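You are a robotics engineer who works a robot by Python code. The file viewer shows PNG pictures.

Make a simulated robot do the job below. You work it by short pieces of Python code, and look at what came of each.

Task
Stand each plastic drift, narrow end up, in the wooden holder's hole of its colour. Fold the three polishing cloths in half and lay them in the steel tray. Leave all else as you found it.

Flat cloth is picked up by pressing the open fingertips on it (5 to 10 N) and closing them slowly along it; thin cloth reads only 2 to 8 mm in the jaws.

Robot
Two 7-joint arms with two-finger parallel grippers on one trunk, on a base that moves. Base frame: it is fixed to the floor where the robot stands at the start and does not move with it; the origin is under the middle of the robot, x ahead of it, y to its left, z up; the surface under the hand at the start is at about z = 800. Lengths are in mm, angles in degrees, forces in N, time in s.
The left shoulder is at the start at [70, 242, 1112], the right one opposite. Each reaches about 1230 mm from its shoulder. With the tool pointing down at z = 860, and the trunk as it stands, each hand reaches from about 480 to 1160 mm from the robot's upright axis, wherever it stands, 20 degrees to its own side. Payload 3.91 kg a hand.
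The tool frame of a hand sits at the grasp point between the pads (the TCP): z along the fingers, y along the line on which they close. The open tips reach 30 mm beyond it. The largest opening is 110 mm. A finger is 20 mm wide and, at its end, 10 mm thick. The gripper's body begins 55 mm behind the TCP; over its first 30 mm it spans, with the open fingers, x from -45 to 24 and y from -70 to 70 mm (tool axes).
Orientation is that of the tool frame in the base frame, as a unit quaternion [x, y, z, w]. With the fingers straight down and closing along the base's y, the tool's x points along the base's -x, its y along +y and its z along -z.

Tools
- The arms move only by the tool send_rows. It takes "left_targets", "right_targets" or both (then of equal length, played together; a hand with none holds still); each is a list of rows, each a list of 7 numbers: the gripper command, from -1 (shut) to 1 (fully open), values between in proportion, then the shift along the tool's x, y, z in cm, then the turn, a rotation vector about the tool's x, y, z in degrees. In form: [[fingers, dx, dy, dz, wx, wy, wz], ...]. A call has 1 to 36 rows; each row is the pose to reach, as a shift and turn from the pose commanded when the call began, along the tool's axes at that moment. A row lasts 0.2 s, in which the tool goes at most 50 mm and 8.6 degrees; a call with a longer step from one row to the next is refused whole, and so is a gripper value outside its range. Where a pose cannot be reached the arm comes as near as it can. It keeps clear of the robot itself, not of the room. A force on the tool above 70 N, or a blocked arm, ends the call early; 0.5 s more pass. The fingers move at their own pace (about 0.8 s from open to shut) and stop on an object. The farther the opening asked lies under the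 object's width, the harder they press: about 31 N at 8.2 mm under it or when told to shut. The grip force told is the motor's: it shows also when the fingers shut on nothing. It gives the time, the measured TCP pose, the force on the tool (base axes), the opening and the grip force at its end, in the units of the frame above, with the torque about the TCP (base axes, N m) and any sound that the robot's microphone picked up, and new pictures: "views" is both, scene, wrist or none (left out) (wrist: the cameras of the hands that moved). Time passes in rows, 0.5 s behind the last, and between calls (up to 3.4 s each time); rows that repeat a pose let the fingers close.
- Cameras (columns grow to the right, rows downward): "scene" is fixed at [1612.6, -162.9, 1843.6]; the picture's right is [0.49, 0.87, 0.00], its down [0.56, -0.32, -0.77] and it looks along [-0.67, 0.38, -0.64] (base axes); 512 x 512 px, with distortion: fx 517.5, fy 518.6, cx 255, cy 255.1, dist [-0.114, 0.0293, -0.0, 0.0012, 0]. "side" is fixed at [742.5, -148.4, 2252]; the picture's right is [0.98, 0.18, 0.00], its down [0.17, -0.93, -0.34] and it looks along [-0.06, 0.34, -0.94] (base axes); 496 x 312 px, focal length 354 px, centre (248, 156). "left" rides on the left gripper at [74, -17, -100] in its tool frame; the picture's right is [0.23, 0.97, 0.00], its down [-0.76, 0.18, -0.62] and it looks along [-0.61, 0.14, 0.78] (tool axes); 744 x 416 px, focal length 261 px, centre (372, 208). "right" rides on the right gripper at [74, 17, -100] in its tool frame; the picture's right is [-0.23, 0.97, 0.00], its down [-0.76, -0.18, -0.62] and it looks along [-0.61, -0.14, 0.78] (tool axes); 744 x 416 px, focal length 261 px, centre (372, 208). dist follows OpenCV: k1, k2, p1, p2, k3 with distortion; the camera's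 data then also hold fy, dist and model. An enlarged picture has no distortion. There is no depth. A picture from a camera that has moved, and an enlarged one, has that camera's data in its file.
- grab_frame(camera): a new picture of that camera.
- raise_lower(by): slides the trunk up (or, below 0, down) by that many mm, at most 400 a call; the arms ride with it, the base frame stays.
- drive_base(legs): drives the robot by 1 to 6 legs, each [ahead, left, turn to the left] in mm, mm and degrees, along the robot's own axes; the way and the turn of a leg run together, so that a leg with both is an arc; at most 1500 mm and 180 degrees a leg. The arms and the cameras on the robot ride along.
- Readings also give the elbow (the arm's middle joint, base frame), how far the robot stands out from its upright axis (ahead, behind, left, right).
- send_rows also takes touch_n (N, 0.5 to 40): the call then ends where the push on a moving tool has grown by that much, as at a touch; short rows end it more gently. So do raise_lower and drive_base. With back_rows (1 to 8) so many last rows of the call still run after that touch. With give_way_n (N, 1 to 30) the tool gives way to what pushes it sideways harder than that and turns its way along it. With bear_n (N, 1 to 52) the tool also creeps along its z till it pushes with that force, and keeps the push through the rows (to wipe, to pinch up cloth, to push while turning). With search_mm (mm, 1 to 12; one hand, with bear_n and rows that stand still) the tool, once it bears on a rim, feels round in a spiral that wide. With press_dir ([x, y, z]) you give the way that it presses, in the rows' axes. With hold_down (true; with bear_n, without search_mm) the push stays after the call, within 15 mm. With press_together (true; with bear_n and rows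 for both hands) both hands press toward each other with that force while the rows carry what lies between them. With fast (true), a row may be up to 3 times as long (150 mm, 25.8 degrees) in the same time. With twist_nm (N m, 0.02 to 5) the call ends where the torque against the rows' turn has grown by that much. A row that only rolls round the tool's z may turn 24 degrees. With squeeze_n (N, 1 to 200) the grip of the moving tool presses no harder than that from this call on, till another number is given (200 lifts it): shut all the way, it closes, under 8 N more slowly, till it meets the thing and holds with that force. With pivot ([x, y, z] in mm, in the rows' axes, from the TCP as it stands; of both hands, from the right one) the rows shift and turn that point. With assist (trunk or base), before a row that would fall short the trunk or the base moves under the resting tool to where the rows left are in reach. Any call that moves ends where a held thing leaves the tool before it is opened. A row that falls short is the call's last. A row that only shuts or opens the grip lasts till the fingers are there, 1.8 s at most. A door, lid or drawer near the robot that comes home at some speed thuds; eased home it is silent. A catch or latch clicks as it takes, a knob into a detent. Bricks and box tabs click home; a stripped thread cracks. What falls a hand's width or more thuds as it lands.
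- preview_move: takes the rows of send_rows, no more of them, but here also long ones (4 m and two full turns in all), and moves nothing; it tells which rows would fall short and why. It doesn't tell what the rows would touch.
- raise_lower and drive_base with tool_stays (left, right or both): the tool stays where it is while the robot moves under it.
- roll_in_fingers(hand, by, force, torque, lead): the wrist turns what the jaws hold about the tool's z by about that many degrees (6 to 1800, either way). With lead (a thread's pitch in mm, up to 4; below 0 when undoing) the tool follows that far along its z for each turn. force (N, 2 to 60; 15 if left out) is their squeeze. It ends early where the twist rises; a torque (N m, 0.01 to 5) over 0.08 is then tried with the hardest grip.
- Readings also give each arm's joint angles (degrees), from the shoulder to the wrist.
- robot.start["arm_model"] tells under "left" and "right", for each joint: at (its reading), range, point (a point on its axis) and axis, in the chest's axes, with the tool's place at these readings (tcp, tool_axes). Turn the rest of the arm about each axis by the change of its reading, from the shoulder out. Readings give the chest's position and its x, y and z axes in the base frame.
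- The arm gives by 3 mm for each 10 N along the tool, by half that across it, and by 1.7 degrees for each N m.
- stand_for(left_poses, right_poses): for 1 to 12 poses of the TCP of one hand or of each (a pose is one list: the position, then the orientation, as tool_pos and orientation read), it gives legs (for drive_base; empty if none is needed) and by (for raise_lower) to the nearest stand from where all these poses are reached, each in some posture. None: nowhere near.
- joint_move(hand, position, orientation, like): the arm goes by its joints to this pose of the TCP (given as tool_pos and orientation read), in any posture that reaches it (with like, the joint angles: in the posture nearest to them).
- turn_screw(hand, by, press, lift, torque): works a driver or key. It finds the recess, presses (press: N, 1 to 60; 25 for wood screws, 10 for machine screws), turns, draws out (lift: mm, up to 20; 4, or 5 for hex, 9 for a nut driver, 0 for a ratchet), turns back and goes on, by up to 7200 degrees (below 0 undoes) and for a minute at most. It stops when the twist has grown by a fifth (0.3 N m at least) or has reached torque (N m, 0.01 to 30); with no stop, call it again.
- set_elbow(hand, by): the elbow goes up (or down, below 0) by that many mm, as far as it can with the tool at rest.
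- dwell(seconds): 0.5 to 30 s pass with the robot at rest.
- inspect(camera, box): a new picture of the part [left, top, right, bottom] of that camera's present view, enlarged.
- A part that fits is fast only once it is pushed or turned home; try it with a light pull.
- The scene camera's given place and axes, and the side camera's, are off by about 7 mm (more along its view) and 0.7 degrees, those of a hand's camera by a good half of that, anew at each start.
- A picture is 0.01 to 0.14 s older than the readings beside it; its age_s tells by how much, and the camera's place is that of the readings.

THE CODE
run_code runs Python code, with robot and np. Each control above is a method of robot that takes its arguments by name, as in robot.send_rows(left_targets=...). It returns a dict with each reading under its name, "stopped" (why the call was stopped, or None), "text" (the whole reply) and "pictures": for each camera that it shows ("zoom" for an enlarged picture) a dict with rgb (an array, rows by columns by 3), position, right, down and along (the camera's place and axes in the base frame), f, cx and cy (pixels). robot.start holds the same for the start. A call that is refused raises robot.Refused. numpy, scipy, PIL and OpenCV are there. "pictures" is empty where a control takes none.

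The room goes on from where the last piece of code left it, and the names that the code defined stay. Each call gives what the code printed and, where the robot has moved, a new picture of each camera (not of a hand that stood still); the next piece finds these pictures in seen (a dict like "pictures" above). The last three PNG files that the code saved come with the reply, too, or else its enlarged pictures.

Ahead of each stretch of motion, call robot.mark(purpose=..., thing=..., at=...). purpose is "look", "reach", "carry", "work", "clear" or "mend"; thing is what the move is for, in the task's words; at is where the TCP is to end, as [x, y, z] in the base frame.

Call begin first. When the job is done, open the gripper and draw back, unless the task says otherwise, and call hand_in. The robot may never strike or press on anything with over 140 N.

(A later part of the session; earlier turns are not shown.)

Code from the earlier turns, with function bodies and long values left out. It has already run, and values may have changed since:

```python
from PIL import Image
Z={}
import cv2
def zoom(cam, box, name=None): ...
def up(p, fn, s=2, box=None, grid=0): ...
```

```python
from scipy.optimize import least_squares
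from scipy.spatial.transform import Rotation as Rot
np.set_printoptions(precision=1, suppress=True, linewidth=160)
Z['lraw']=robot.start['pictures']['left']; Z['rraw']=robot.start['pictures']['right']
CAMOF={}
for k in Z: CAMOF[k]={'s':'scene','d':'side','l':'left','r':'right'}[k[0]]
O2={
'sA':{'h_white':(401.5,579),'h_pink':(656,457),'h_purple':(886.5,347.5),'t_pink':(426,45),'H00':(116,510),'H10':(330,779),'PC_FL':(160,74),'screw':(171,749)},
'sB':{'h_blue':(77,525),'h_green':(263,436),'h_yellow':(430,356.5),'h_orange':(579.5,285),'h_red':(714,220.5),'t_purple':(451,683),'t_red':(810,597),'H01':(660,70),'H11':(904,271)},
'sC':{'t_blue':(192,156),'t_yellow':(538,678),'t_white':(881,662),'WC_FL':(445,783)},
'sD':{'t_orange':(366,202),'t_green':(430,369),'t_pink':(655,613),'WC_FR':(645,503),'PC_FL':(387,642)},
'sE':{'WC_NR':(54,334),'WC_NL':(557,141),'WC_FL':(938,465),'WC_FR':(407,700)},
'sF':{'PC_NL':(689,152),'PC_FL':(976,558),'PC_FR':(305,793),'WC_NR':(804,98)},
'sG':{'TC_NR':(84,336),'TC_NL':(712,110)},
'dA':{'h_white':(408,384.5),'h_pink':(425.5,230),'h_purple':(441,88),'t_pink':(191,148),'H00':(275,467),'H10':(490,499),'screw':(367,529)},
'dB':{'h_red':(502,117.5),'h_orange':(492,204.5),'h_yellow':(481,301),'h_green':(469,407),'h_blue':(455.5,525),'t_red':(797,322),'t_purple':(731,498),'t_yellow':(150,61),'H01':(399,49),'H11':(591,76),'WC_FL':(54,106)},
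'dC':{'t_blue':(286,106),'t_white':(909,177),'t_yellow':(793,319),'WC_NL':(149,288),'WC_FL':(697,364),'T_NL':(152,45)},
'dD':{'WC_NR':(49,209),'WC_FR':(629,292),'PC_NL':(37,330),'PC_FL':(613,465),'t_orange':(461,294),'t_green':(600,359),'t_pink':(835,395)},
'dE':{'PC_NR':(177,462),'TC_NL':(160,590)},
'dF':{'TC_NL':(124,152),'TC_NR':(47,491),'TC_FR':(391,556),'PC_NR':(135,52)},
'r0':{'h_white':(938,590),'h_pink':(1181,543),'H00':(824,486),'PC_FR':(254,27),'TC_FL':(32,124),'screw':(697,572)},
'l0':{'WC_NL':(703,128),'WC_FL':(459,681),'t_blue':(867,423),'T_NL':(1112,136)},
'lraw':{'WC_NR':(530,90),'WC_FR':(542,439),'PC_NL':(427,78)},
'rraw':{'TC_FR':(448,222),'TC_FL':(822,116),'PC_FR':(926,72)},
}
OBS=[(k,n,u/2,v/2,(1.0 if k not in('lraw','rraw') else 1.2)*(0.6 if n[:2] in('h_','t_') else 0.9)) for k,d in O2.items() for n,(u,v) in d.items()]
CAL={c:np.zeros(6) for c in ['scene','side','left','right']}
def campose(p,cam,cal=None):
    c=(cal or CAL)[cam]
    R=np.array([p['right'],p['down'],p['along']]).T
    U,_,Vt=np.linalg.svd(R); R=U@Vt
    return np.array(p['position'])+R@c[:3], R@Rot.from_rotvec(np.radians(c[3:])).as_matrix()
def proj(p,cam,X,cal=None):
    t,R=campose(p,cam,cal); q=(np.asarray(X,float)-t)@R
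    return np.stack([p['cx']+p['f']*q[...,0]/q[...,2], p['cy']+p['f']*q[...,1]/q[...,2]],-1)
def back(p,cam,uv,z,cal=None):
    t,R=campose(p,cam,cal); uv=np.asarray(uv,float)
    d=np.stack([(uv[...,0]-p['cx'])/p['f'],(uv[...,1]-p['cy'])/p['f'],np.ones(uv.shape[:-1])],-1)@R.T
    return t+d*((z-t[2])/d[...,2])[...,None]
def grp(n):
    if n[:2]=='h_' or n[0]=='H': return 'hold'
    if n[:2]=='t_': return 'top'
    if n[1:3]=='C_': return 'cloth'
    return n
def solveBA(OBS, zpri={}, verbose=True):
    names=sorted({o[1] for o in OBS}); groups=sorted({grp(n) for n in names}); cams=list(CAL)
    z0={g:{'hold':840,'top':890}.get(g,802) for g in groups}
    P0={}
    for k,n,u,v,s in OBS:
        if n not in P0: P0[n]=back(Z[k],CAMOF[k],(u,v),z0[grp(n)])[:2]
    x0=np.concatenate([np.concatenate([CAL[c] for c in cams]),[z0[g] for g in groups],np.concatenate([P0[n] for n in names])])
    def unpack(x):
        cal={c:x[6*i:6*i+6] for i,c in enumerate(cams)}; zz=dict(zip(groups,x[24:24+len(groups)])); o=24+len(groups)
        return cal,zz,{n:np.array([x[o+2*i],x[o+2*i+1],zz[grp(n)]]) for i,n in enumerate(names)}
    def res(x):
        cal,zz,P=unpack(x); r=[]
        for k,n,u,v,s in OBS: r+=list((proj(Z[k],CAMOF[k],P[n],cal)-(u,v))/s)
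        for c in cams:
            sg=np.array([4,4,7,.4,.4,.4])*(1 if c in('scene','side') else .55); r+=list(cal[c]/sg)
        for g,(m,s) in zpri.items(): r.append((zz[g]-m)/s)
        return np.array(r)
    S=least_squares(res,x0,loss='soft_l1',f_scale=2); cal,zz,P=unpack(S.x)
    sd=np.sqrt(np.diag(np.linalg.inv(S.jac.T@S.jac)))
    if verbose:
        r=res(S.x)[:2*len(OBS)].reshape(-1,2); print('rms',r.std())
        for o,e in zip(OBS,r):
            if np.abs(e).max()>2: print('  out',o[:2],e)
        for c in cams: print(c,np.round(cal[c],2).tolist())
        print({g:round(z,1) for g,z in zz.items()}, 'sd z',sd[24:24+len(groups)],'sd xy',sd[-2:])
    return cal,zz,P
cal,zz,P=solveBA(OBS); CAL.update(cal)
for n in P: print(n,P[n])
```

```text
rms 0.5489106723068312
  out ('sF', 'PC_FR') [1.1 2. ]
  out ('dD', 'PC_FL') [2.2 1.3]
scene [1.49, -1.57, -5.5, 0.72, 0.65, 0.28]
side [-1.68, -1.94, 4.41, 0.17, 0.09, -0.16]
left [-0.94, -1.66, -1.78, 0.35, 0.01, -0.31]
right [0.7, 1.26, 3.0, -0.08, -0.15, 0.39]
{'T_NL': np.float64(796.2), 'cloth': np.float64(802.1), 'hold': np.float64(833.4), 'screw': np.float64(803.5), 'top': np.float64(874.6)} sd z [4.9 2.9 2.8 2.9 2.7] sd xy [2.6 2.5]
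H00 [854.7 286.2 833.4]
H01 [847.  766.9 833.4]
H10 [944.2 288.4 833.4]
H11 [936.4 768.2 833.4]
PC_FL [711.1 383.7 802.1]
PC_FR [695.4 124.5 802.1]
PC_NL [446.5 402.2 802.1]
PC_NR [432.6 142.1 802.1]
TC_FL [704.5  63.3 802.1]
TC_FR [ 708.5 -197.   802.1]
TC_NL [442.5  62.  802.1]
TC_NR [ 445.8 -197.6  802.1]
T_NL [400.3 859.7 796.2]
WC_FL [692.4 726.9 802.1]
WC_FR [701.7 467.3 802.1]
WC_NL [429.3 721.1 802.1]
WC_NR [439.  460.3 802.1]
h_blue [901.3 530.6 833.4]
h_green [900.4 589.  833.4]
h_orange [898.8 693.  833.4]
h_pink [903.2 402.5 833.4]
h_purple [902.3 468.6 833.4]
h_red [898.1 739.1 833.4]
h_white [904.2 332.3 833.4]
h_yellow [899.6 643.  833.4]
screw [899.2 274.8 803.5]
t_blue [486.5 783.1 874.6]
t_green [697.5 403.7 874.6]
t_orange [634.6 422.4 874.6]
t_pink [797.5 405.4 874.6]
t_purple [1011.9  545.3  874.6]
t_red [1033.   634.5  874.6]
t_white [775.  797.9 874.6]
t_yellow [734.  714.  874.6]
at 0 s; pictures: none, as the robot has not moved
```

```python
from scipy.ndimage import map_coordinates, gaussian_filter
COL=['red','orange','yellow','green','blue','purple','pink','white']; DIA=dict(zip(COL,range(14,43,4)))
def ortho(p,cam,x0,x1,y0,y1,z,s=4):
    # picture up = +x, picture left = +y
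    xs=np.arange(x1,x0,-1/s); ys=np.arange(y1,y0,-1/s)
    X=np.stack(np.broadcast_arrays(xs[:,None],ys[None,:],z),-1).astype(float)
    uv=proj(p,cam,X)-0.5
    return cv2.remap(np.ascontiguousarray(p['rgb']),uv[...,0].astype('f4'),uv[...,1].astype('f4'),cv2.INTER_LINEAR)
def radial(p,cam,c,z,rs,n=72):
    a=np.arange(n)*2*np.pi/n
    X=np.stack([c[0]+np.cos(a)[:,None]*rs,c[1]+np.sin(a)[:,None]*rs,np.full((n,len(rs)),z)],-1)
    uv=proj(p,cam,X)-0.5
    im=p['rgb'].astype(float)
    return np.stack([map_coordinates(im[...,i],[uv[...,1],uv[...,0]],order=1,cval=np.nan) for i in range(3)],-1),a,uv
for c,k in [('white','sA'),('pink','sA'),('green','sB'),('red','sB')]:
    rs=np.arange(DIA[c]/2-1.5,DIA[c]/2+11,0.25); V,a,_=radial(Z[k],'scene',P['h_'+c],P['h_'+c][2],rs)
    m=np.nanmean(V,0); g=np.linalg.norm(np.gradient(m,axis=0),axis=1)
    print(c,[(float(2*r),int(x)) for r,x in zip(rs,g) if x>8])
# drift widths
for c,k,a,b in [('pink','sA',(342,130),(501,130)),('purple','sB',(366,730),(518,742)),('red','sB',(768,636),(831,642)),('white','sC',(792,700),(952,712))]:
    z=P['t_'+c][2]-13
    print(c,np.linalg.norm(back(Z[k],'scene',np.array(a)/2,z)-back(Z[k],'scene',np.array(b)/2,z)))
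up(Z['sH'],'sH.png',2)
```

```text
white [(43.0, 10), (43.5, 25), (44.0, 36), (44.5, 46), (45.0, 59), (45.5, 62), (46.0, 47), (46.5, 25), (47.0, 8), (59.5, 22), (60.0, 51), (60.5, 65), (61.0, 47), (61.5, 17)]
pink [(39.0, 12), (39.5, 29), (40.0, 45), (40.5, 48), (41.0, 41), (41.5, 35), (42.0, 29), (42.5, 18), (55.5, 16), (56.0, 30), (56.5, 35), (57.0, 25), (57.5, 12)]
green [(27.0, 13), (27.5, 24), (28.0, 35), (28.5, 35), (29.0, 24), (29.5, 12), (30.0, 14), (30.5, 14), (31.0, 10), (43.0, 11), (43.5, 15), (44.0, 17), (44.5, 15), (45.0, 11), (45.5, 8)]
red [(15.0, 15), (15.5, 25), (16.0, 34), (16.5, 32), (17.0, 20), (17.5, 13), (18.0, 14), (18.5, 12), (19.0, 8), (31.0, 10), (31.5, 15), (32.0, 17), (32.5, 14), (33.0, 9)]
pink 37.801855848313316
purple 34.1203699309901
red 14.2882128530433
white 42.388840418541804
at 0 s; pictures: sH.png
```

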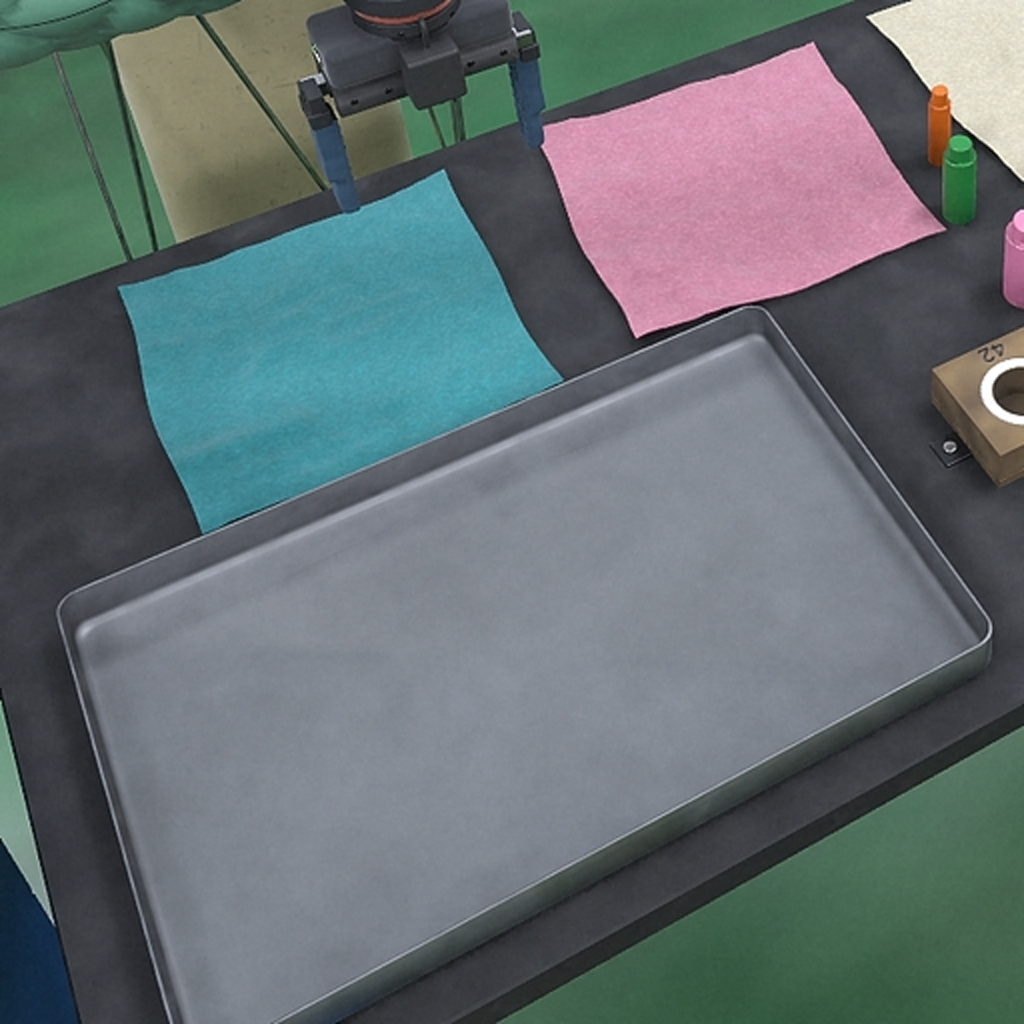

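```python
for z in (825,830,835):
    print(z,'scene',[back(Z['sH'],'scene',np.array(q)/2,z)[:2] for q in [(300,496),(600,367),(800,355),(950,570),(900,703),(400,958),(70,680),(160,980)]])
    print(z,'side',[back(Z['dF'],'side',np.array(q)/2,z)[:2] for q in [(506,70),(423,600),(560,34),(880,86),(916,140),(884,600)]])
    print(z,'right',[back(Z['r0'],'right',np.array(q)/2,z)[:2] for q in [(4,275),(500,144),(618,200),(572,500)]])
im=ortho(Z['sH'],'scene',380,1150,-450,450,802,1)
im2=ortho(robot.start['pictures']['side'],'side',380,1150,-450,900,802,1)
Image.fromarray(im).save('o1.png'); Image.fromarray(im2).save('o2.png')
```

```text
825 scene [array([ 731.2, -132.5]), array([726.6,  85. ]), array([788.6, 214.4]), array([1000.6,  214.5]), array([1067.1,  139.6]), array([1063.7, -170.6]), array([ 797.6, -292.4]), array([1010.2, -285.7])]
825 side [array([733.3, 176.5]), array([ 739.2, -220.6]), array([771.4, 213.5]), array([1030.2,  217.1]), array([1062.5,  178.9]), array([1069.6, -160.9])]
825 right [array([735.9,  48.1]), array([734.2, 181.6]), array([756.1, 214.4]), array([846.5, 214.7])]
830 scene [array([ 735.5, -132.6]), array([730.9,  83.8]), array([792.6, 212.5]), array([1003.6,  212.7]), array([1069.8,  138.1]), array([1066.4, -170.6]), array([ 801.6, -291.8]), array([1013.1, -285.1])]
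830 side [array([733.4, 175.4]), array([ 739.3, -220.3]), array([771.3, 212.2]), array([1029.2,  215.8]), array([1061.4,  177.8]), array([1068.4, -160.9])]
830 right [array([734.5,  47.8]), array([732.8, 179.3]), array([754.4, 211.7]), array([843.5, 212. ])]
835 scene [array([ 739.8, -132.8]), array([735.3,  82.6]), array([796.7, 210.7]), array([1006.6,  210.8]), array([1072.5,  136.6]), array([1069.1, -170.5]), array([ 805.6, -291.1]), array([1016.1, -284.5])]
835 side [array([733.4, 174.3]), array([ 739.3, -220.1]), array([771.2, 210.9]), array([1028.2,  214.5]), array([1060.2,  176.6]), array([1067.3, -160.8])]
835 right [array([733.1,  47.6]), array([731.5, 177.1]), array([752.7, 209. ]), array([840.4, 209.3])]
at 0 s; pictures: o1.png, o2.png
```

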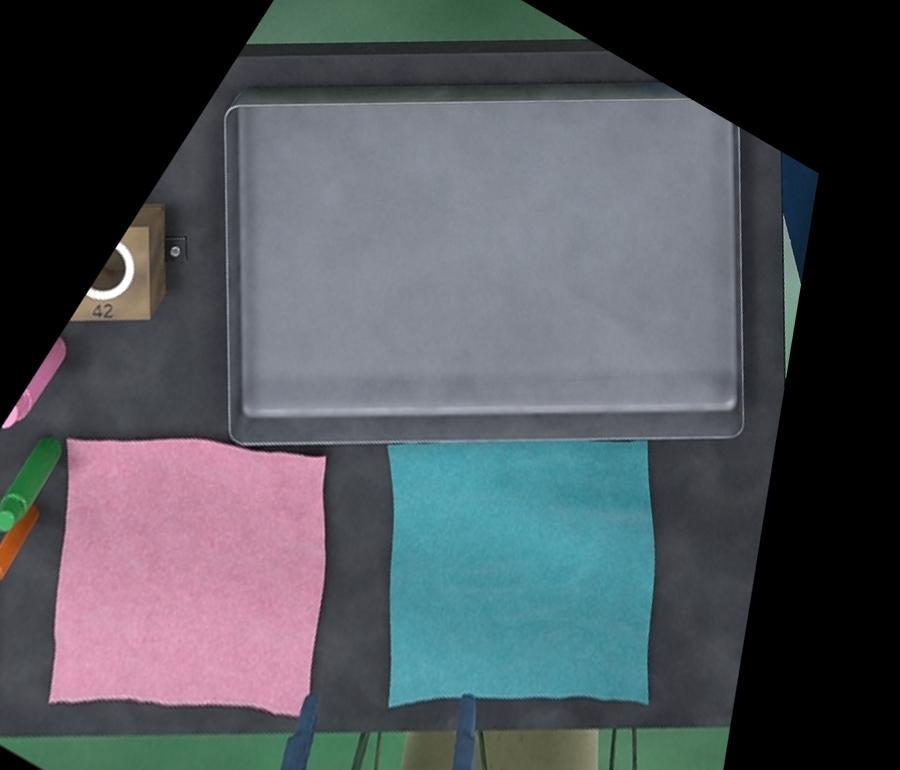

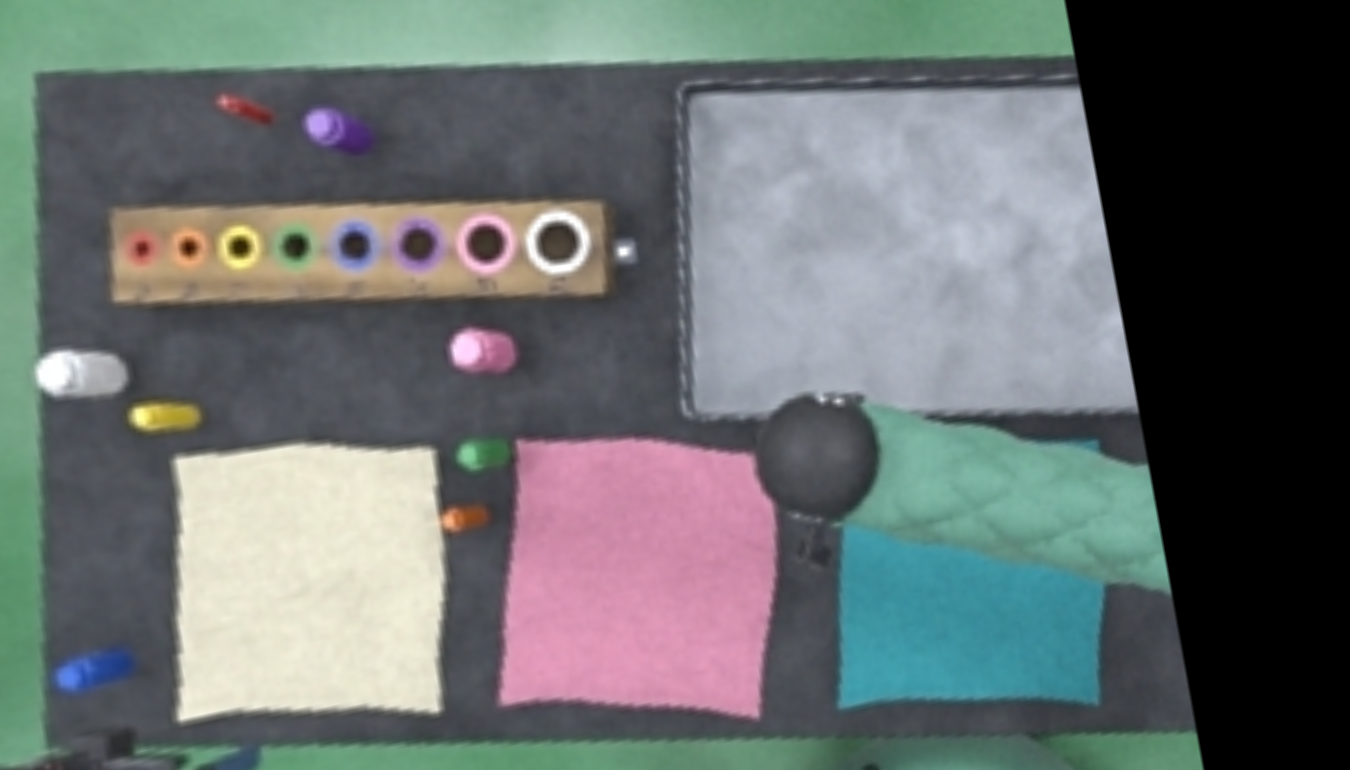

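```python
ST=dict(robot.start)
def upd(r):
    for k,v in r.items():
        if k not in('pictures',): ST[k]=v
    return r
def pose(h): return np.array(ST[h+'_tool_pos'],float), Rot.from_quat(ST[h+'_orientation'])
RD=Rot.from_quat([0,1,0,0])
def Ry(yaw): return Rot.from_euler('z',yaw,degrees=True)*RD
def g_of(w): return float(np.clip(w/55-1,-1,1))
def to_rows(h,seq,base=None):
    p0,R0=base or pose(h); out=[]
    for p,R,g in seq:
        out.append([float(g)]+[float(x) for x in R0.inv().apply(np.asarray(p,float)-p0)/10]+[float(x) for x in np.degrees((R0.inv()*R).as_rotvec())])
    return out
def rounded(pts,rad=40):
    pts=[np.asarray(p,float) for p in pts]; out=[pts[0]]
    rads=rad if hasattr(rad,'__len__') else [rad]*len(pts)
    for i in range(1,len(pts)-1):
        a,b,c=pts[i-1:i+2]; la,lc=np.linalg.norm(a-b),np.linalg.norm(c-b)
        ra=min(rads[i-1],la*(1 if i==1 else .5)); rc=min(rads[i-1],lc*(1 if i==len(pts)-2 else .5))
        A=b+(a-b)/la*ra; C=b+(c-b)/lc*rc
        for t in np.linspace(0,1,16): out.append((1-t)**2*A+2*t*(1-t)*b+t*t*C)
    out.append(pts[-1]); return np.array(out)
def timing(L,vmax,acc,nmin=1):
    n=max(1,nmin)
    while True:
        v=np.minimum(np.minimum(acc*(np.arange(n)+.7),acc*(n-np.arange(n)-.4)),vmax)
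        if v.sum()>=L: break
        n+=1
    return np.cumsum(v)/v.sum()
def along(curve,fr):
    s=np.r_[0,np.cumsum(np.linalg.norm(np.diff(curve,axis=0),axis=1))]
    return np.stack([np.interp(fr*s[-1],s,curve[:,i]) for i in range(3)],1)
def clen(c): return np.linalg.norm(np.diff(c,axis=0),axis=1).sum()
def sm(t): t=np.clip(t,0,1); return t*t*(3-2*t)
def path(h,pts,R1=None,g=None,rad=40,vmax=45,acc=14,nmin=1,start=None,turn=(0,1)):
    p0,R0=start or pose(h); R1=R0 if R1 is None else R1
    c=rounded([p0]+list(pts),rad); rv=(R1*R0.inv()).as_rotvec()
    while True:
        fr=timing(clen(c),vmax,acc,nmin); ft=np.clip((fr-turn[0])/(turn[1]-turn[0]),0,1)
        if np.max(np.diff(np.r_[0,ft]))*np.degrees(np.linalg.norm(rv))<8.2: break
        nmin=len(fr)+1
    return [(p,Rot.from_rotvec(rv*t)*R0,g(f) if callable(g) else g) for p,f,t in zip(along(c,fr),fr,ft)]
def show(r,hs=('left',)):
    for h in hs:
        p,R=pose(h); e=np.degrees((R*RD.inv()).as_rotvec())
        print(h,p,'rot',np.round(e,2).tolist(),'F',r[h+'_contact_force'],'M',r[h+'_moment'],'w',r[h+'_grip_width'],'gf',r[h+'_grasp_force'],'q',r[h+'_joint angles'])
    print('stopped:',r['stopped'],'| t',r['clock'])
def send(L=None,Rr=None,txt=False,**kw):
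    a={}
    if L is not None: a['left_targets']=to_rows('left',L)
    if Rr is not None: a['right_targets']=to_rows('right',Rr)
    r=upd(robot.send_rows(**a,**kw)); show(r,[h for h,s in(('left',L),('right',Rr)) if s is not None])
    known=set(robot.start)
    extra=[l for l in r['text'].split('\n') if l.split(':')[0] not in known]
    if extra: print('  >>',' / '.join(extra))
    return r
for c in COL:
    for nm,p in (('t',P['t_'+c]),('h',P['h_'+c])):
        r=robot.preview_move(left_targets=to_rows('left',[([p[0],p[1],960],RD,0),([p[0],p[1],866],RD,0)]))
        print(c,nm,r['text'][:300])
```

```text
red t left hand would fall short: row 1, 2 (row 1: joint 1, 2 at its end (1 is at the shoulder); short by 48.0 mm and 0.0 degrees; another posture of the arm reaches the last pose; with assist the robot looks for a place from which the rows are in reach)
red h every row is in reach
orange t every row is in reach
orange h every row is in reach
yellow t every row is in reach
yellow h every row is in reach
green t every row is in reach
green h every row is in reach
blue t every row is in reach
blue h every row is in reach
purple t left hand would fall short: row 1, 2 (row 1: joint 1, 2 at its end (1 is at the shoulder); short by 16.0 mm and 0.0 degrees; another posture of the arm reaches the last pose; with assist the robot looks for a place from which the rows are in reach)
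purple h every row is in reach
pink t every row is in reach
pink h every row is in reach
white t every row is in reach
white h every row is in reach
at 0 s; pictures: scene, side
```

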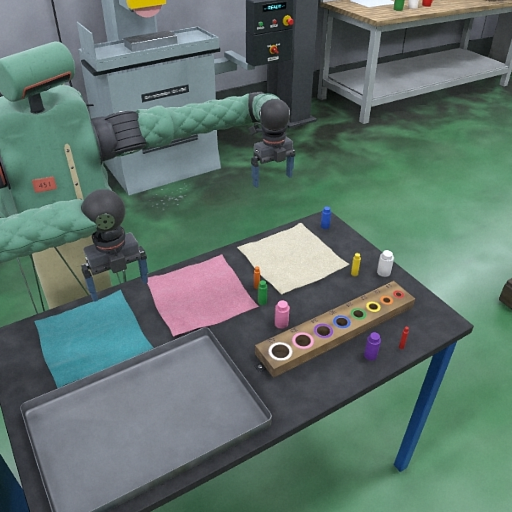

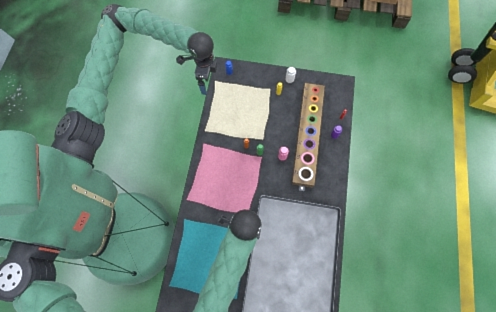

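```python
AM=robot.start['arm_model']
def fk(h,q,chest=None,full=False):
    m=AM[h]; R=np.eye(3); t=np.zeros(3); pts=[]
    for i in range(7):
        p=np.array(m['point'][i]); a=np.array(m['axis'][i]); a=a/np.linalg.norm(a)
        pts.append(R@p+t)
        Ri=Rot.from_rotvec(a*np.radians(q[i]-m['at'][i])).as_matrix()
        t=R@(p-Ri@p)+t; R=R@Ri
    cp=np.array(ST['chest position']) if chest is None else np.array(chest); cA=np.array(ST['chest axes']).T if chest is None else np.eye(3)
    tcp=cA@(R@np.array(m['tcp'])+t)+cp; Rt=cA@R@np.array(m['tool_axes']).T
    if full: return tcp,Rt,np.array([cA@p+cp for p in pts])
    return tcp,Rt
def ik(h,p,R,q0,chest=None,elz=None,w=0.02):
    lo,hi=np.array(AM[h]['range']).T; Rm=R.as_matrix()
    def f(q):
        t,Rt,pts=fk(h,q,chest,True)
        r=list(t-p)+list(np.degrees(Rot.from_matrix(Rt@Rm.T).as_rotvec())*5)+list((q-np.array(q0))*w)
        if elz is not None: r.append((pts[3][2]-elz)*.05)
        return r
    S=least_squares(f,np.clip(q0,lo+.1,hi-.1),bounds=(lo,hi)); return S.x,np.linalg.norm(S.fun[:6]),fk(h,S.x,chest,True)[2][3]
print(fk('left',ST['left_joint angles'])[0],fk('right',ST['right_joint angles'])[0])
qn=[95,30,84,100,80,-97,102]
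for nm in ['t_blue','h_blue','t_purple','t_red','h_red','t_white','h_white','t_orange']:
    for ez in (1050,1180):
        q,e,el=ik('left',np.r_[P[nm][:2],866],RD,[95,30,-84,100,80,-97,100],elz=ez); print(nm,ez,q,round(e,1),el)
print()
for ez in (950,1000,1050,1100):
    q,e,el=ik('left',np.r_[P['t_blue'][:2],950],RD,ST['left_joint angles'],elz=ez,w=0.005); print(ez,q,round(e,1),el)
```

```text
[ 440.8  585.8 1055.2] [ 701.3    7.  1075.1]
t_blue 1050 [ 115.4  104.3 -115.8  106.2   83.9  -90.7    3.3] 0.0 [ -14.1  774.9 1053.5]
t_blue 1180 [ 55.8 103.6 -69.1 106.2  94.  -75.9   3.6] 0.0 [   0.3  776.4 1175. ]
h_blue 1050 [ 78.8  53.4 -77.7  72.8  82.7 -91.1  18.6] 0.0 [ 416.4  655.1 1050.8]
h_blue 1180 [ 103.1   51.2 -118.8   72.8  103.7  -75.    17.7] 0.0 [ 428.8  643.8 1176.6]
t_purple 1050 [ 81.   38.6 -75.2  44.5  78.5 -91.4   4.9] 0.0 [ 511.3  551.7 1051.3]
t_purple 1180 [ 100.5   35.3 -128.7   44.5  120.2  -74.4    2.1] 0.0 [ 525.1  531.1 1172. ]
t_red 1050 [ 82.6  28.5 -58.6  15.4  61.5 -90.7 -15.1] 0.3 [ 559.   472.6 1067.1]
t_red 1180 [  94.1   26.7 -147.    16.9  144.6  -79.6  -17.1] 1.1 [ 563.2  467.8 1115.3]
h_red 1050 [ 78.   55.2 -73.1  52.2  80.3 -91.2  -4.2] 0.0 [ 402.8  666.3 1051.4]
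h_red 1180 [ 103.8   52.3 -127.9   52.2  113.9  -74.7   -6.2] 0.0 [ 419.2  652.6 1173.6]
t_white 1050 [ 70.4  70.2 -67.9  69.1  82.6 -91.   -2.4] 0.0 [ 277.7  739.8 1052.3]
t_white 1180 [ 111.7   67.8 -129.6   69.1  104.8  -75.1   -3.5] 0.0 [ 293.   732.6 1174.8]
h_white 1050 [ 80.7  44.4 -81.2  80.8  83.1 -91.2  35.8] 0.0 [ 477.8  594.6 1050.4]
h_white 1180 [ 101.    42.4 -114.1   80.8  101.   -75.1   35.2] 0.0 [ 487.6  582.  1177.5]
t_orange 1050 [ 68.8  72.8 -72.  118.7  83.5 -90.9  44.9] 0.0 [ 255.   748.7 1052. ]
t_orange 1180 [ 113.9   70.6 -124.6  118.7   91.2  -75.9   45.6] 0.0 [ 269.2  742.5 1176.8]

950 [ -24.8   69.4   46.   106.4   76.3 -113.3    1.4] 0.0 [ 23.9 758.  950.2]
1000 [ -39.5   73.3   54.9  106.4   81.2 -106.9    2.7] 0.0 [   6.   769.2 1000.1]
1050 [ -58.9   76.    68.8  106.5   85.6 -100.7    3.5] 0.0 [  -5.9  775.8 1050. ]
1100 [-66.   76.6  74.2 106.4  86.9 -98.8   3.6] 0.0 [  -8.5  776.9 1065.4]
at 0 s; pictures: none, as the robot has not moved
```

```python
def prev(L=None,Rr=None):
    a={}
    if L is not None: a['left_targets']=to_rows('left',L)
    if Rr is not None: a['right_targets']=to_rows('right',Rr)
    return robot.preview_move(**a)['text']
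def X(n,z): return np.r_[P[n][:2],z]
for seq in (['t_blue','h_blue','t_purple'],['t_yellow','h_yellow','t_red'],['t_orange','h_orange','t_red'],['t_pink','h_pink','t_purple'],['t_white','h_white','t_purple']):
    L=[]
    for n in seq: L+=[(X(n,950),RD,0),(X(n,866),RD,0),(X(n,950),RD,0)]
    print(seq,prev(L)[:250])
print(robot.stand_for(left_poses=[list(X('t_red',866))+[0,1,0,0],list(X('t_red',960))+[0,1,0,0],list(X('t_blue',866))+[0,1,0,0]]))
import inspect as _i
print([m for m in dir(robot) if not m.startswith('_')])
```

```text
['t_blue', 'h_blue', 't_purple'] left hand would fall short: row 7, 8, 9 (row 7: joint 1, 2 at its end (1 is at the shoulder); short by 19.0 mm and 0.0 degrees; another posture of the arm reaches the last pose; with assist the robot looks for a place from which the rows are in reach
['t_yellow', 'h_yellow', 't_red'] left hand would fall short: row 7, 8, 9 (row 7: joint 1, 2 at its end (1 is at the shoulder); short by 53.0 mm and 0.0 degrees; another posture of the arm reaches the last pose; with assist the robot looks for a place from which the rows are in reach
['t_orange', 'h_orange', 't_red'] left hand would fall short: row 7, 8, 9 (row 7: joint 1, 2 at its end (1 is at the shoulder); short by 62.0 mm and 0.0 degrees; another posture of the arm reaches the last pose; with assist the robot looks for a place from which the rows are in reach
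['t_pink', 'h_pink', 't_purple'] left hand would fall short: row 7, 8, 9 (row 7: joint 1, 2 at its end (1 is at the shoulder); short by 29.0 mm and 0.0 degrees; another posture of the arm reaches the last pose; with assist the robot looks for a place from which the rows are in reach
['t_white', 'h_white', 't_purple'] left hand would fall short: row 7, 8, 9 (row 7: joint 1, 2 at its end (1 is at the shoulder); short by 37.0 mm and 0.0 degrees; another posture of the arm reaches the last pose; with assist the robot looks for a place from which the rows are in reach
{'stopped': None, 'text': 'legs: [[225.0, 75.0, 0.0]]\nby: 0.0', 'legs': [[225.0, 75.0, 0.0]], 'by': 0.0, 'pictures': {}}
['Refused', 'start']
at 0 s; pictures: scene, side
```

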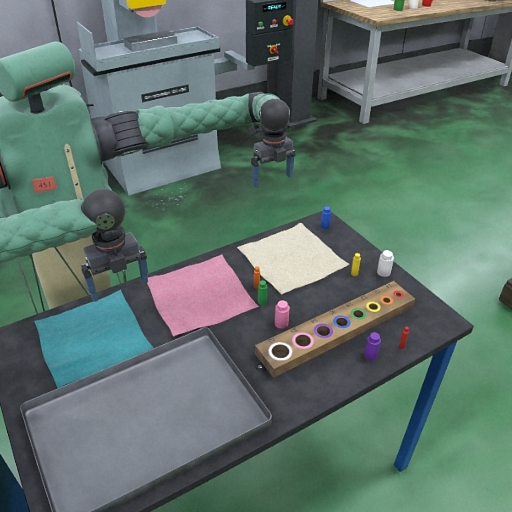

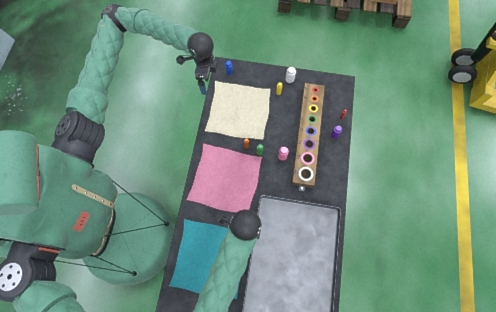

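```python
q0=np.array(ST['left_joint angles'])
for ez in (1060,1090,1112):
    q1,e,el=ik('left',X('t_blue',965)+[-8,-3,6],RD,[95,104,-100,106,89,-90,3],elz=ez); print(q1,e,el)
    for t in np.linspace(0,1,9):
        p,Rm,pts=fk('left',q0+(q1-q0)*t,full=True); print('  ',p+[8,3,-6],Rm[:,2].round(2).tolist(),pts[3])
```

```text
[ 115.4  104.  -104.4  107.3   87.3 -101.6    3.9] 0.002999719319730772 [ -12.2  776.1 1062. ]
   [ 448.8  588.8 1049.2] [0.0, 0.0, -1.0] [  15.1  779.9 1065.5]
   [ 490.4  574.2 1041. ] [0.01, -0.01, -1.0] [  60.5  782.2 1060.6]
   [ 524.3  568.2 1044. ] [0.01, 0.01, -1.0] [  94.2  783.  1077.1]
   [ 546.1  578.8 1053.2] [0.02, 0.06, -1.0] [ 108.   783.3 1105.1]
   [ 553.2  609.1 1063. ] [0.02, 0.11, -0.99] [  99.8  783.4 1132.4]
   [ 544.8  655.5 1066.4] [0.01, 0.14, -0.99] [  73.3  783.4 1147.5]
   [ 524.   708.9 1054.9] [0.0, 0.13, -0.99] [  37.5  782.8 1141.9]
   [ 499.8  755.9 1021.3] [-0.0, 0.08, -1.0] [   4.7  780.7 1112.3]
   [486.5 783.1 965. ] [0.0, 0.0, -1.0] [ -12.2  776.1 1062. ]
[102.  103.5 -94.  107.3  89.6 -98.2   4. ] 0.0009609866936846065 [ -17.1  777.2 1090.3]
   [ 448.8  588.8 1049.2] [0.0, 0.0, -1.0] [  15.1  779.9 1065.5]
   [ 489.6  574.1 1038.6] [0.01, -0.02, -1.0] [  58.4  782.2 1061.2]
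   [ 523.5  567.  1037.7] [0.01, -0.01, -1.0] [  91.3  783.1 1076.2]
   [ 546.6  575.  1042.6] [0.01, 0.03, -1.0] [ 106.8  783.3 1102.4]
   [ 556.6  601.3 1048.8] [0.01, 0.07, -1.0] [ 102.3  783.4 1129.9]
   [ 552.3  644.  1050.9] [0.0, 0.1, -0.99] [  79.9  783.3 1148.6]
   [ 534.5  696.1 1041.9] [-0.0, 0.11, -0.99] [  46.   782.7 1150.5]
   [ 509.   746.6 1014.6] [-0.0, 0.07, -1.0] [  10.  781. 1131.]
   [486.5 783.1 965. ] [0.0, 0.0, -1.0] [ -17.1  777.2 1090.3]
[ 91.9 103.4 -86.1 107.3  91.3 -95.6   3.9] 0.0008108550286129563 [ -19.6  777.2 1111. ]
   [ 448.8  588.8 1049.2] [0.0, 0.0, -1.0] [  15.1  779.9 1065.5]
   [ 489.2  573.9 1037. ] [0.01, -0.03, -1.0] [  57.1  782.2 1062. ]
   [ 522.9  566.2 1033.7] [0.01, -0.02, -1.0] [  89.3  783.2 1076.5]
   [ 546.7  572.6 1035.8] [0.0, 0.01, -1.0] [ 105.6  783.4 1101.9]
   [ 558.3  596.5 1039.5] [0.0, 0.05, -1.0] [ 103.3  783.3 1129.5]
   [ 556.2  636.9 1040.6] [-0.0, 0.08, -1.0] [  83.4  783.1 1150.4]
   [ 540.4  688.1 1032.8] [-0.0, 0.09, -1.0] [  50.9  782.4 1157.1]
   [ 514.3  740.7 1009.4] [-0.01, 0.06, -1.0] [  13.4  780.7 1144.4]
   [486.5 783.1 965. ] [0.0, 0.0, -1.0] [ -19.6  777.2 1111. ]
at 0 s; pictures: none, as the robot has not moved
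```

```python
tgt=X('t_blue',960)
robot.mark(purpose='reach',thing='blue plastic drift',at=[float(v) for v in X('t_blue',866)])
r=upd(robot.joint_move(hand='left',position=[float(v) for v in tgt],orientation=[0,1,0,0],like=[105,103.5,-96,107.3,89,-98,4])); show(r); print(r['text'])
```

```text
left [486.  782.7 960.3] rot [0.0, 0.11, -0.23] F [0.3, 0.0, 0.1] M [-0.01, 0.05, 0.0] w 109.9 gf 0.1 q [98.2, 103.5, -91.4, 107.6, 89.9, -96.6, 3.9]
stopped: None | t 11.3
clock: 11.3
left_tool_pos: [486.0, 782.7, 960.3]
left_orientation: [0.002, 1.0, 0.0, -0.001]
left_contact_force: [0.3, 0.0, 0.1]
left_moment: [-0.01, 0.05, 0.0]
left_grip_width: 109.9
left_grasp_force: 0.1
left_joint angles: [98.2, 103.5, -91.4, 107.6, 89.9, -96.6, 3.9]
left_elbow: [-19.0, 777.0, 1098.0]
right_tool_pos: [708.6, 11.1, 1068.9]
right_orientation: [0.0, 1.0, -0.001, -0.002]
right_contact_force: [-0.1, -0.1, -0.2]
right_moment: [0.03, 0.0, 0.0]
right_grip_width: 109.9
right_grasp_force: 0.1
right_joint angles: [98.6, 28.4, -83.8, 104.7, -80.2, 97.8, -102.6]
right_elbow: [557.0, -467.0, 1189.0]
trunk travel left (down, up): [-557.0, 383.0]
robot x, y, heading: [-2.9, 2.3, 0.2]
stands out: [760.0, 270.0, 860.0, 540.0]
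chest position: [7.8, 4.6, 1110.8]
chest axes: [[1.0, -0.0002, -0.007], [0.0002, 1.0, -0.0041], [0.007, 0.0041, 1.0]]
at 11 s; pictures: scene, left, side
```

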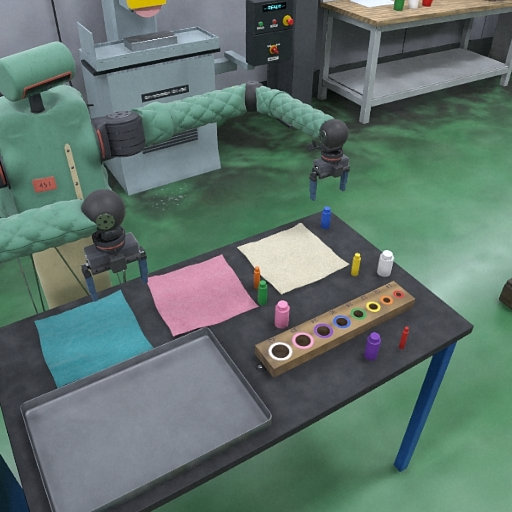

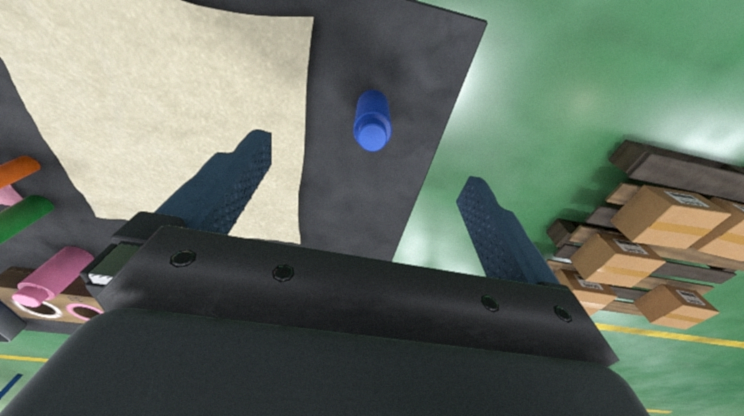

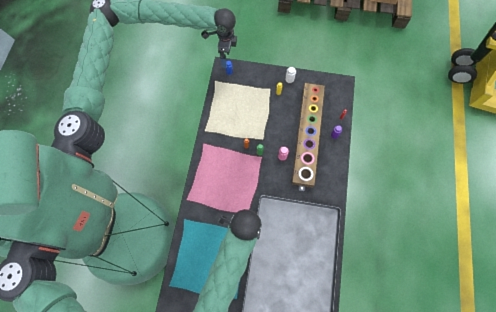

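```python
def zz_(cam,box,name):
    zoom(cam,[int(round(b)) for b in box],name); CAMOF[name]=cam; Z[name]['tool']={h:pose(h) for h in('left','right')}; return Z[name]
zz_('left',[230,70,520,232],'l1'); zz_('left',[280,0,500,123],'l1b')
up(Z['l1'],'a.png',2); up(Z['l1b'],'b.png',2)
zz_('scene',[290,150,380,240],'s2'); up(Z['s2'],'c.png',2)
print(proj(Z['l1'],'left',P['t_blue'])*2)
L=[]
for n in ['t_blue','h_blue','t_purple','h_purple','t_red']: L+=[(X(n,950),RD,0),(X(n,866),RD,0),(X(n,950),RD,0)]
print(prev(L)[:300])
```

```text
[736.5 342.3]
every row is in reach
at 11 s; pictures: scene, side, a.png, b.png, c.png
```

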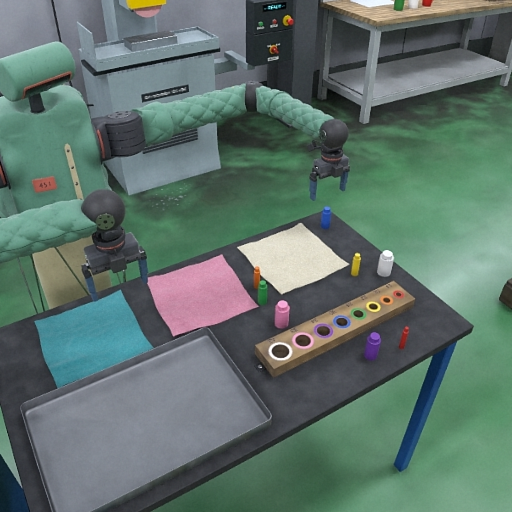

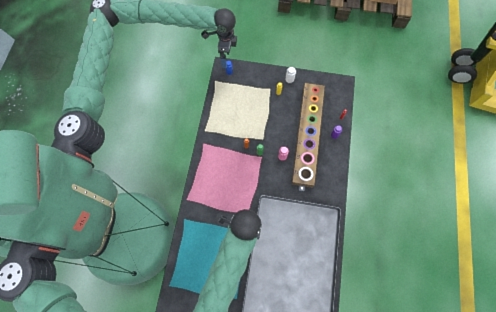

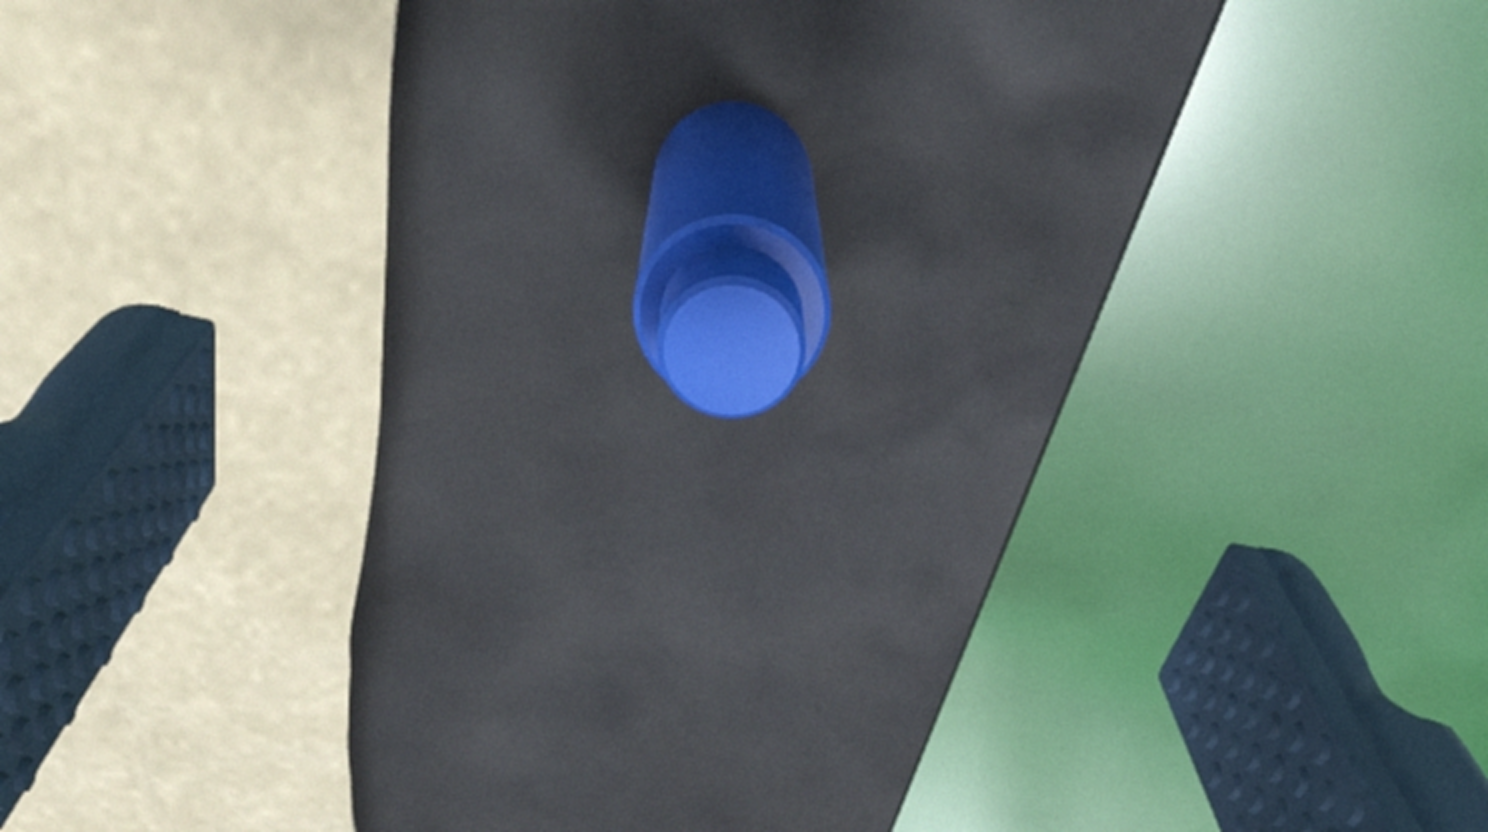

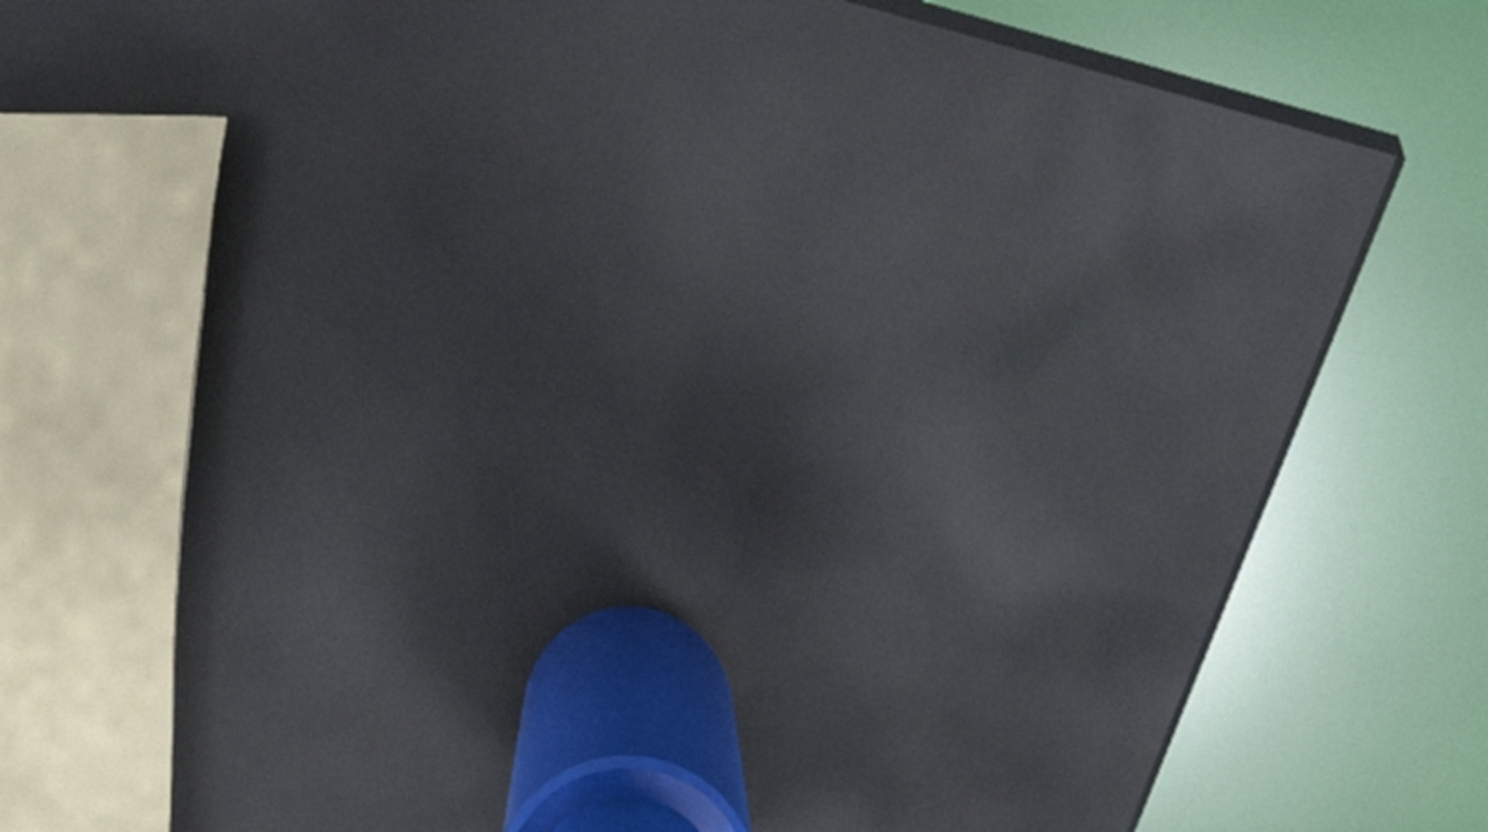

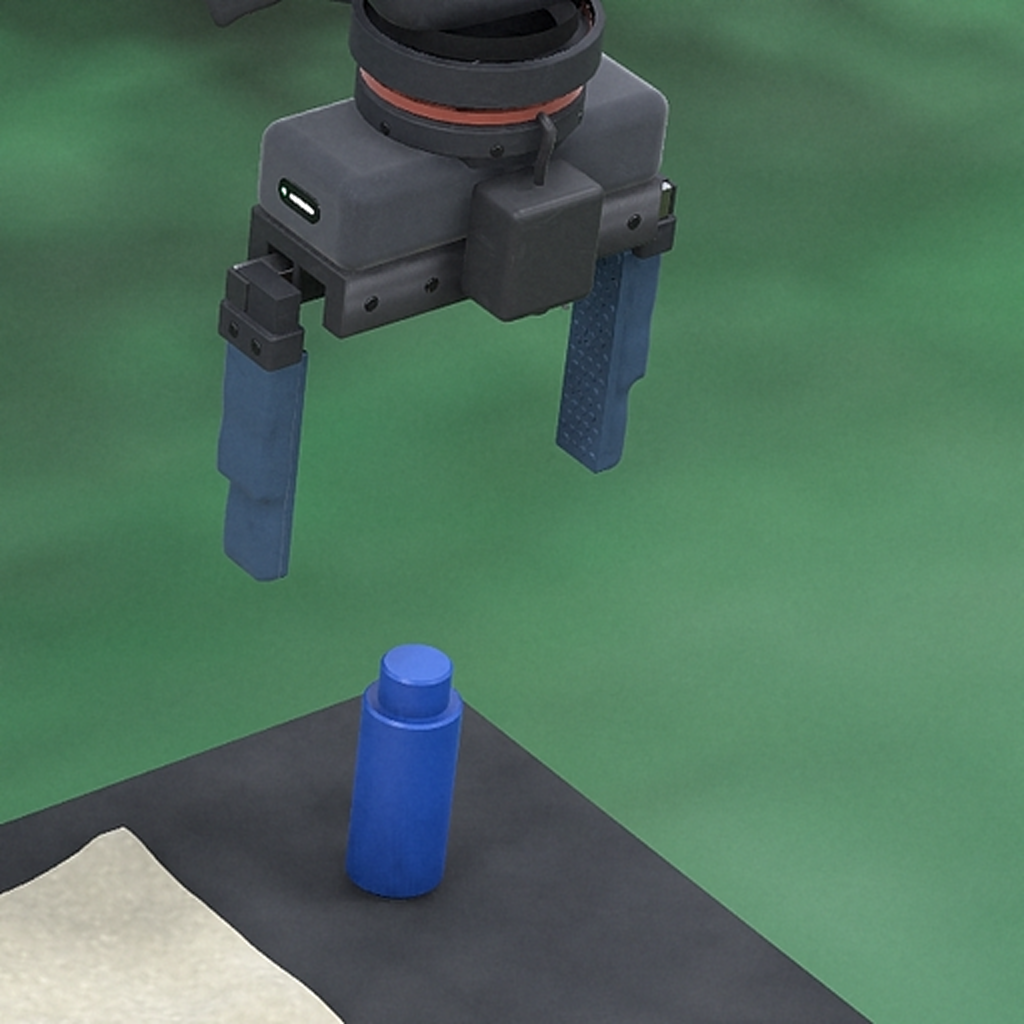

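```python
zz_('right',[224,100,514,262],'r1'); up(Z['r1'],'a.png',2)
FOBS=[('l1','left',1,-1,213,322),('l1','left',-1,-1,214,486),('l1','left',1,1,1232,543),('l1','left',-1,1,1159,677),
      ('s2','left',1,1,556,444),('s2','left',-1,1,596,472),('s2','left',-1,-1,287,576)]
def addobs(k,d,s=1.0):
    for n,(u,v) in d.items(): OBS.append((k,n,u/2,v/2,s))
addobs('l1',{'t_blue':(732,347)},1.2); addobs('l1b',{'WC_NL':(227,117),'T_NL':(1405,158)},2.0); addobs('s2',{'t_blue':(418,665)},.6)
def solveBA(zpri={}, verbose=True):
    names=sorted({o[1] for o in OBS}); groups=sorted({grp(n) for n in names}); cams=list(CAL)
    z0={g:{'hold':833,'top':875}.get(g,802) for g in groups}
    P0={}
    for k,n,u,v,s in OBS:
        if n not in P0: P0[n]=back(Z[k],CAMOF[k],(u,v),z0[grp(n)])[:2]
    x0=np.concatenate([np.concatenate([CAL[c] for c in cams]),[z0[g] for g in groups],np.concatenate([P0[n] for n in names]),[9.5,55,30]])
    def unpack(x):
        cal={c:x[6*i:6*i+6] for i,c in enumerate(cams)}; zz=dict(zip(groups,x[24:24+len(groups)])); o=24+len(groups)
        return cal,zz,{n:np.array([x[o+2*i],x[o+2*i+1],zz[grp(n)]]) for i,n in enumerate(names)}
    byv={}
    for o in OBS: byv.setdefault(o[0],[]).append(o)
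    order=[o for k in byv for o in byv[k]]
    def res(x):
        cal,zz,P=unpack(x); r=[]
        for k,os_ in byv.items():
            uv=proj(Z[k],CAMOF[k],np.array([P[o[1]] for o in os_]),cal)
            r+=list(((uv-np.array([o[2:4] for o in os_]))/np.array([o[4] for o in os_])[:,None]).ravel())
        for k,h,sx,sy,u,v in FOBS:
            p,R=Z[k]['tool'][h]; r+=list((proj(Z[k],CAMOF[k],p+R.apply(x[-3:]*[sx,sy,1]),cal)-(u/2,v/2))/1.3)
        for c in cams:
            sg=np.array([4,4,7,.45,.45,.45])*(1 if c in('scene','side') else .55); r+=list(cal[c]/sg)
        r+=list((x[-3:]-[9.5,55,30])/[1,.5,1])
        for g,(m,s) in zpri.items(): r.append((zz[g]-m)/s)
        return np.array(r)
    S=least_squares(res,x0,loss='soft_l1',f_scale=2); cal,zz,P=unpack(S.x)
    sd=np.sqrt(np.diag(np.linalg.inv(S.jac.T@S.jac)))
    if verbose:
        r=res(S.x)[:2*(len(OBS)+len(FOBS))].reshape(-1,2); print('rms',r.std())
        for o,e in zip(order+FOBS,r):
            if np.abs(e).max()>2: print('  out',o[:4],e)
        for c in cams: print(c,np.round(cal[c],2).tolist())
        print({g:round(float(z),1) for g,z in zz.items()}, 'sd z',sd[24:24+len(groups)],'sd xy',sd[-5:-3],'finger',S.x[-3:])
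    return cal,zz,P
cal,zz,P=solveBA(); CAL.update(cal)
for n in P:
    if n[1]=='_': print(n,P[n])
```

```text
rms 0.54550979776661
  out ('sF', 'PC_FR', 152.5, 396.5) [1. 2.]
  out ('dD', 'PC_FL', 306.5, 232.5) [2.1 1.3]
  out ('r0', 'screw', 348.5, 286.0) [ 2.  -0.4]
scene [0.57, -1.8, -5.38, 0.73, 0.74, 0.36]
side [-1.84, -2.71, 5.34, 0.17, 0.16, -0.03]
left [0.02, 0.23, -0.95, 0.24, -0.11, -0.21]
right [1.55, 1.67, 2.74, -0.12, -0.17, 0.54]
{'T_NL': 796.4, 'cloth': 803.6, 'hold': 834.8, 'screw': 804.9, 'top': 876.0} sd z [2.3 1.2 1.1 1.3 1.1] sd xy [0.7 0.7] finger [ 9.7 55.9 30.3]
T_NL [403.9 861.5 796.4]
h_blue [902.9 530.6 834.8]
h_green [902.1 588.9 834.8]
h_orange [900.8 692.7 834.8]
h_pink [904.5 402.7 834.8]
h_purple [903.8 468.7 834.8]
h_red [900.2 738.8 834.8]
h_white [905.3 332.6 834.8]
h_yellow [901.5 642.8 834.8]
t_blue [489.2 783.8 876. ]
t_green [699.  404.3 876. ]
t_orange [636.2 423.1 876. ]
t_pink [799.  405.8 876. ]
t_purple [1013.4  545.   876. ]
t_red [1034.7  634.   876. ]
t_white [777.4 797.8 876. ]
t_yellow [736.2 714.1 876. ]
at 11 s; pictures: a.png
```

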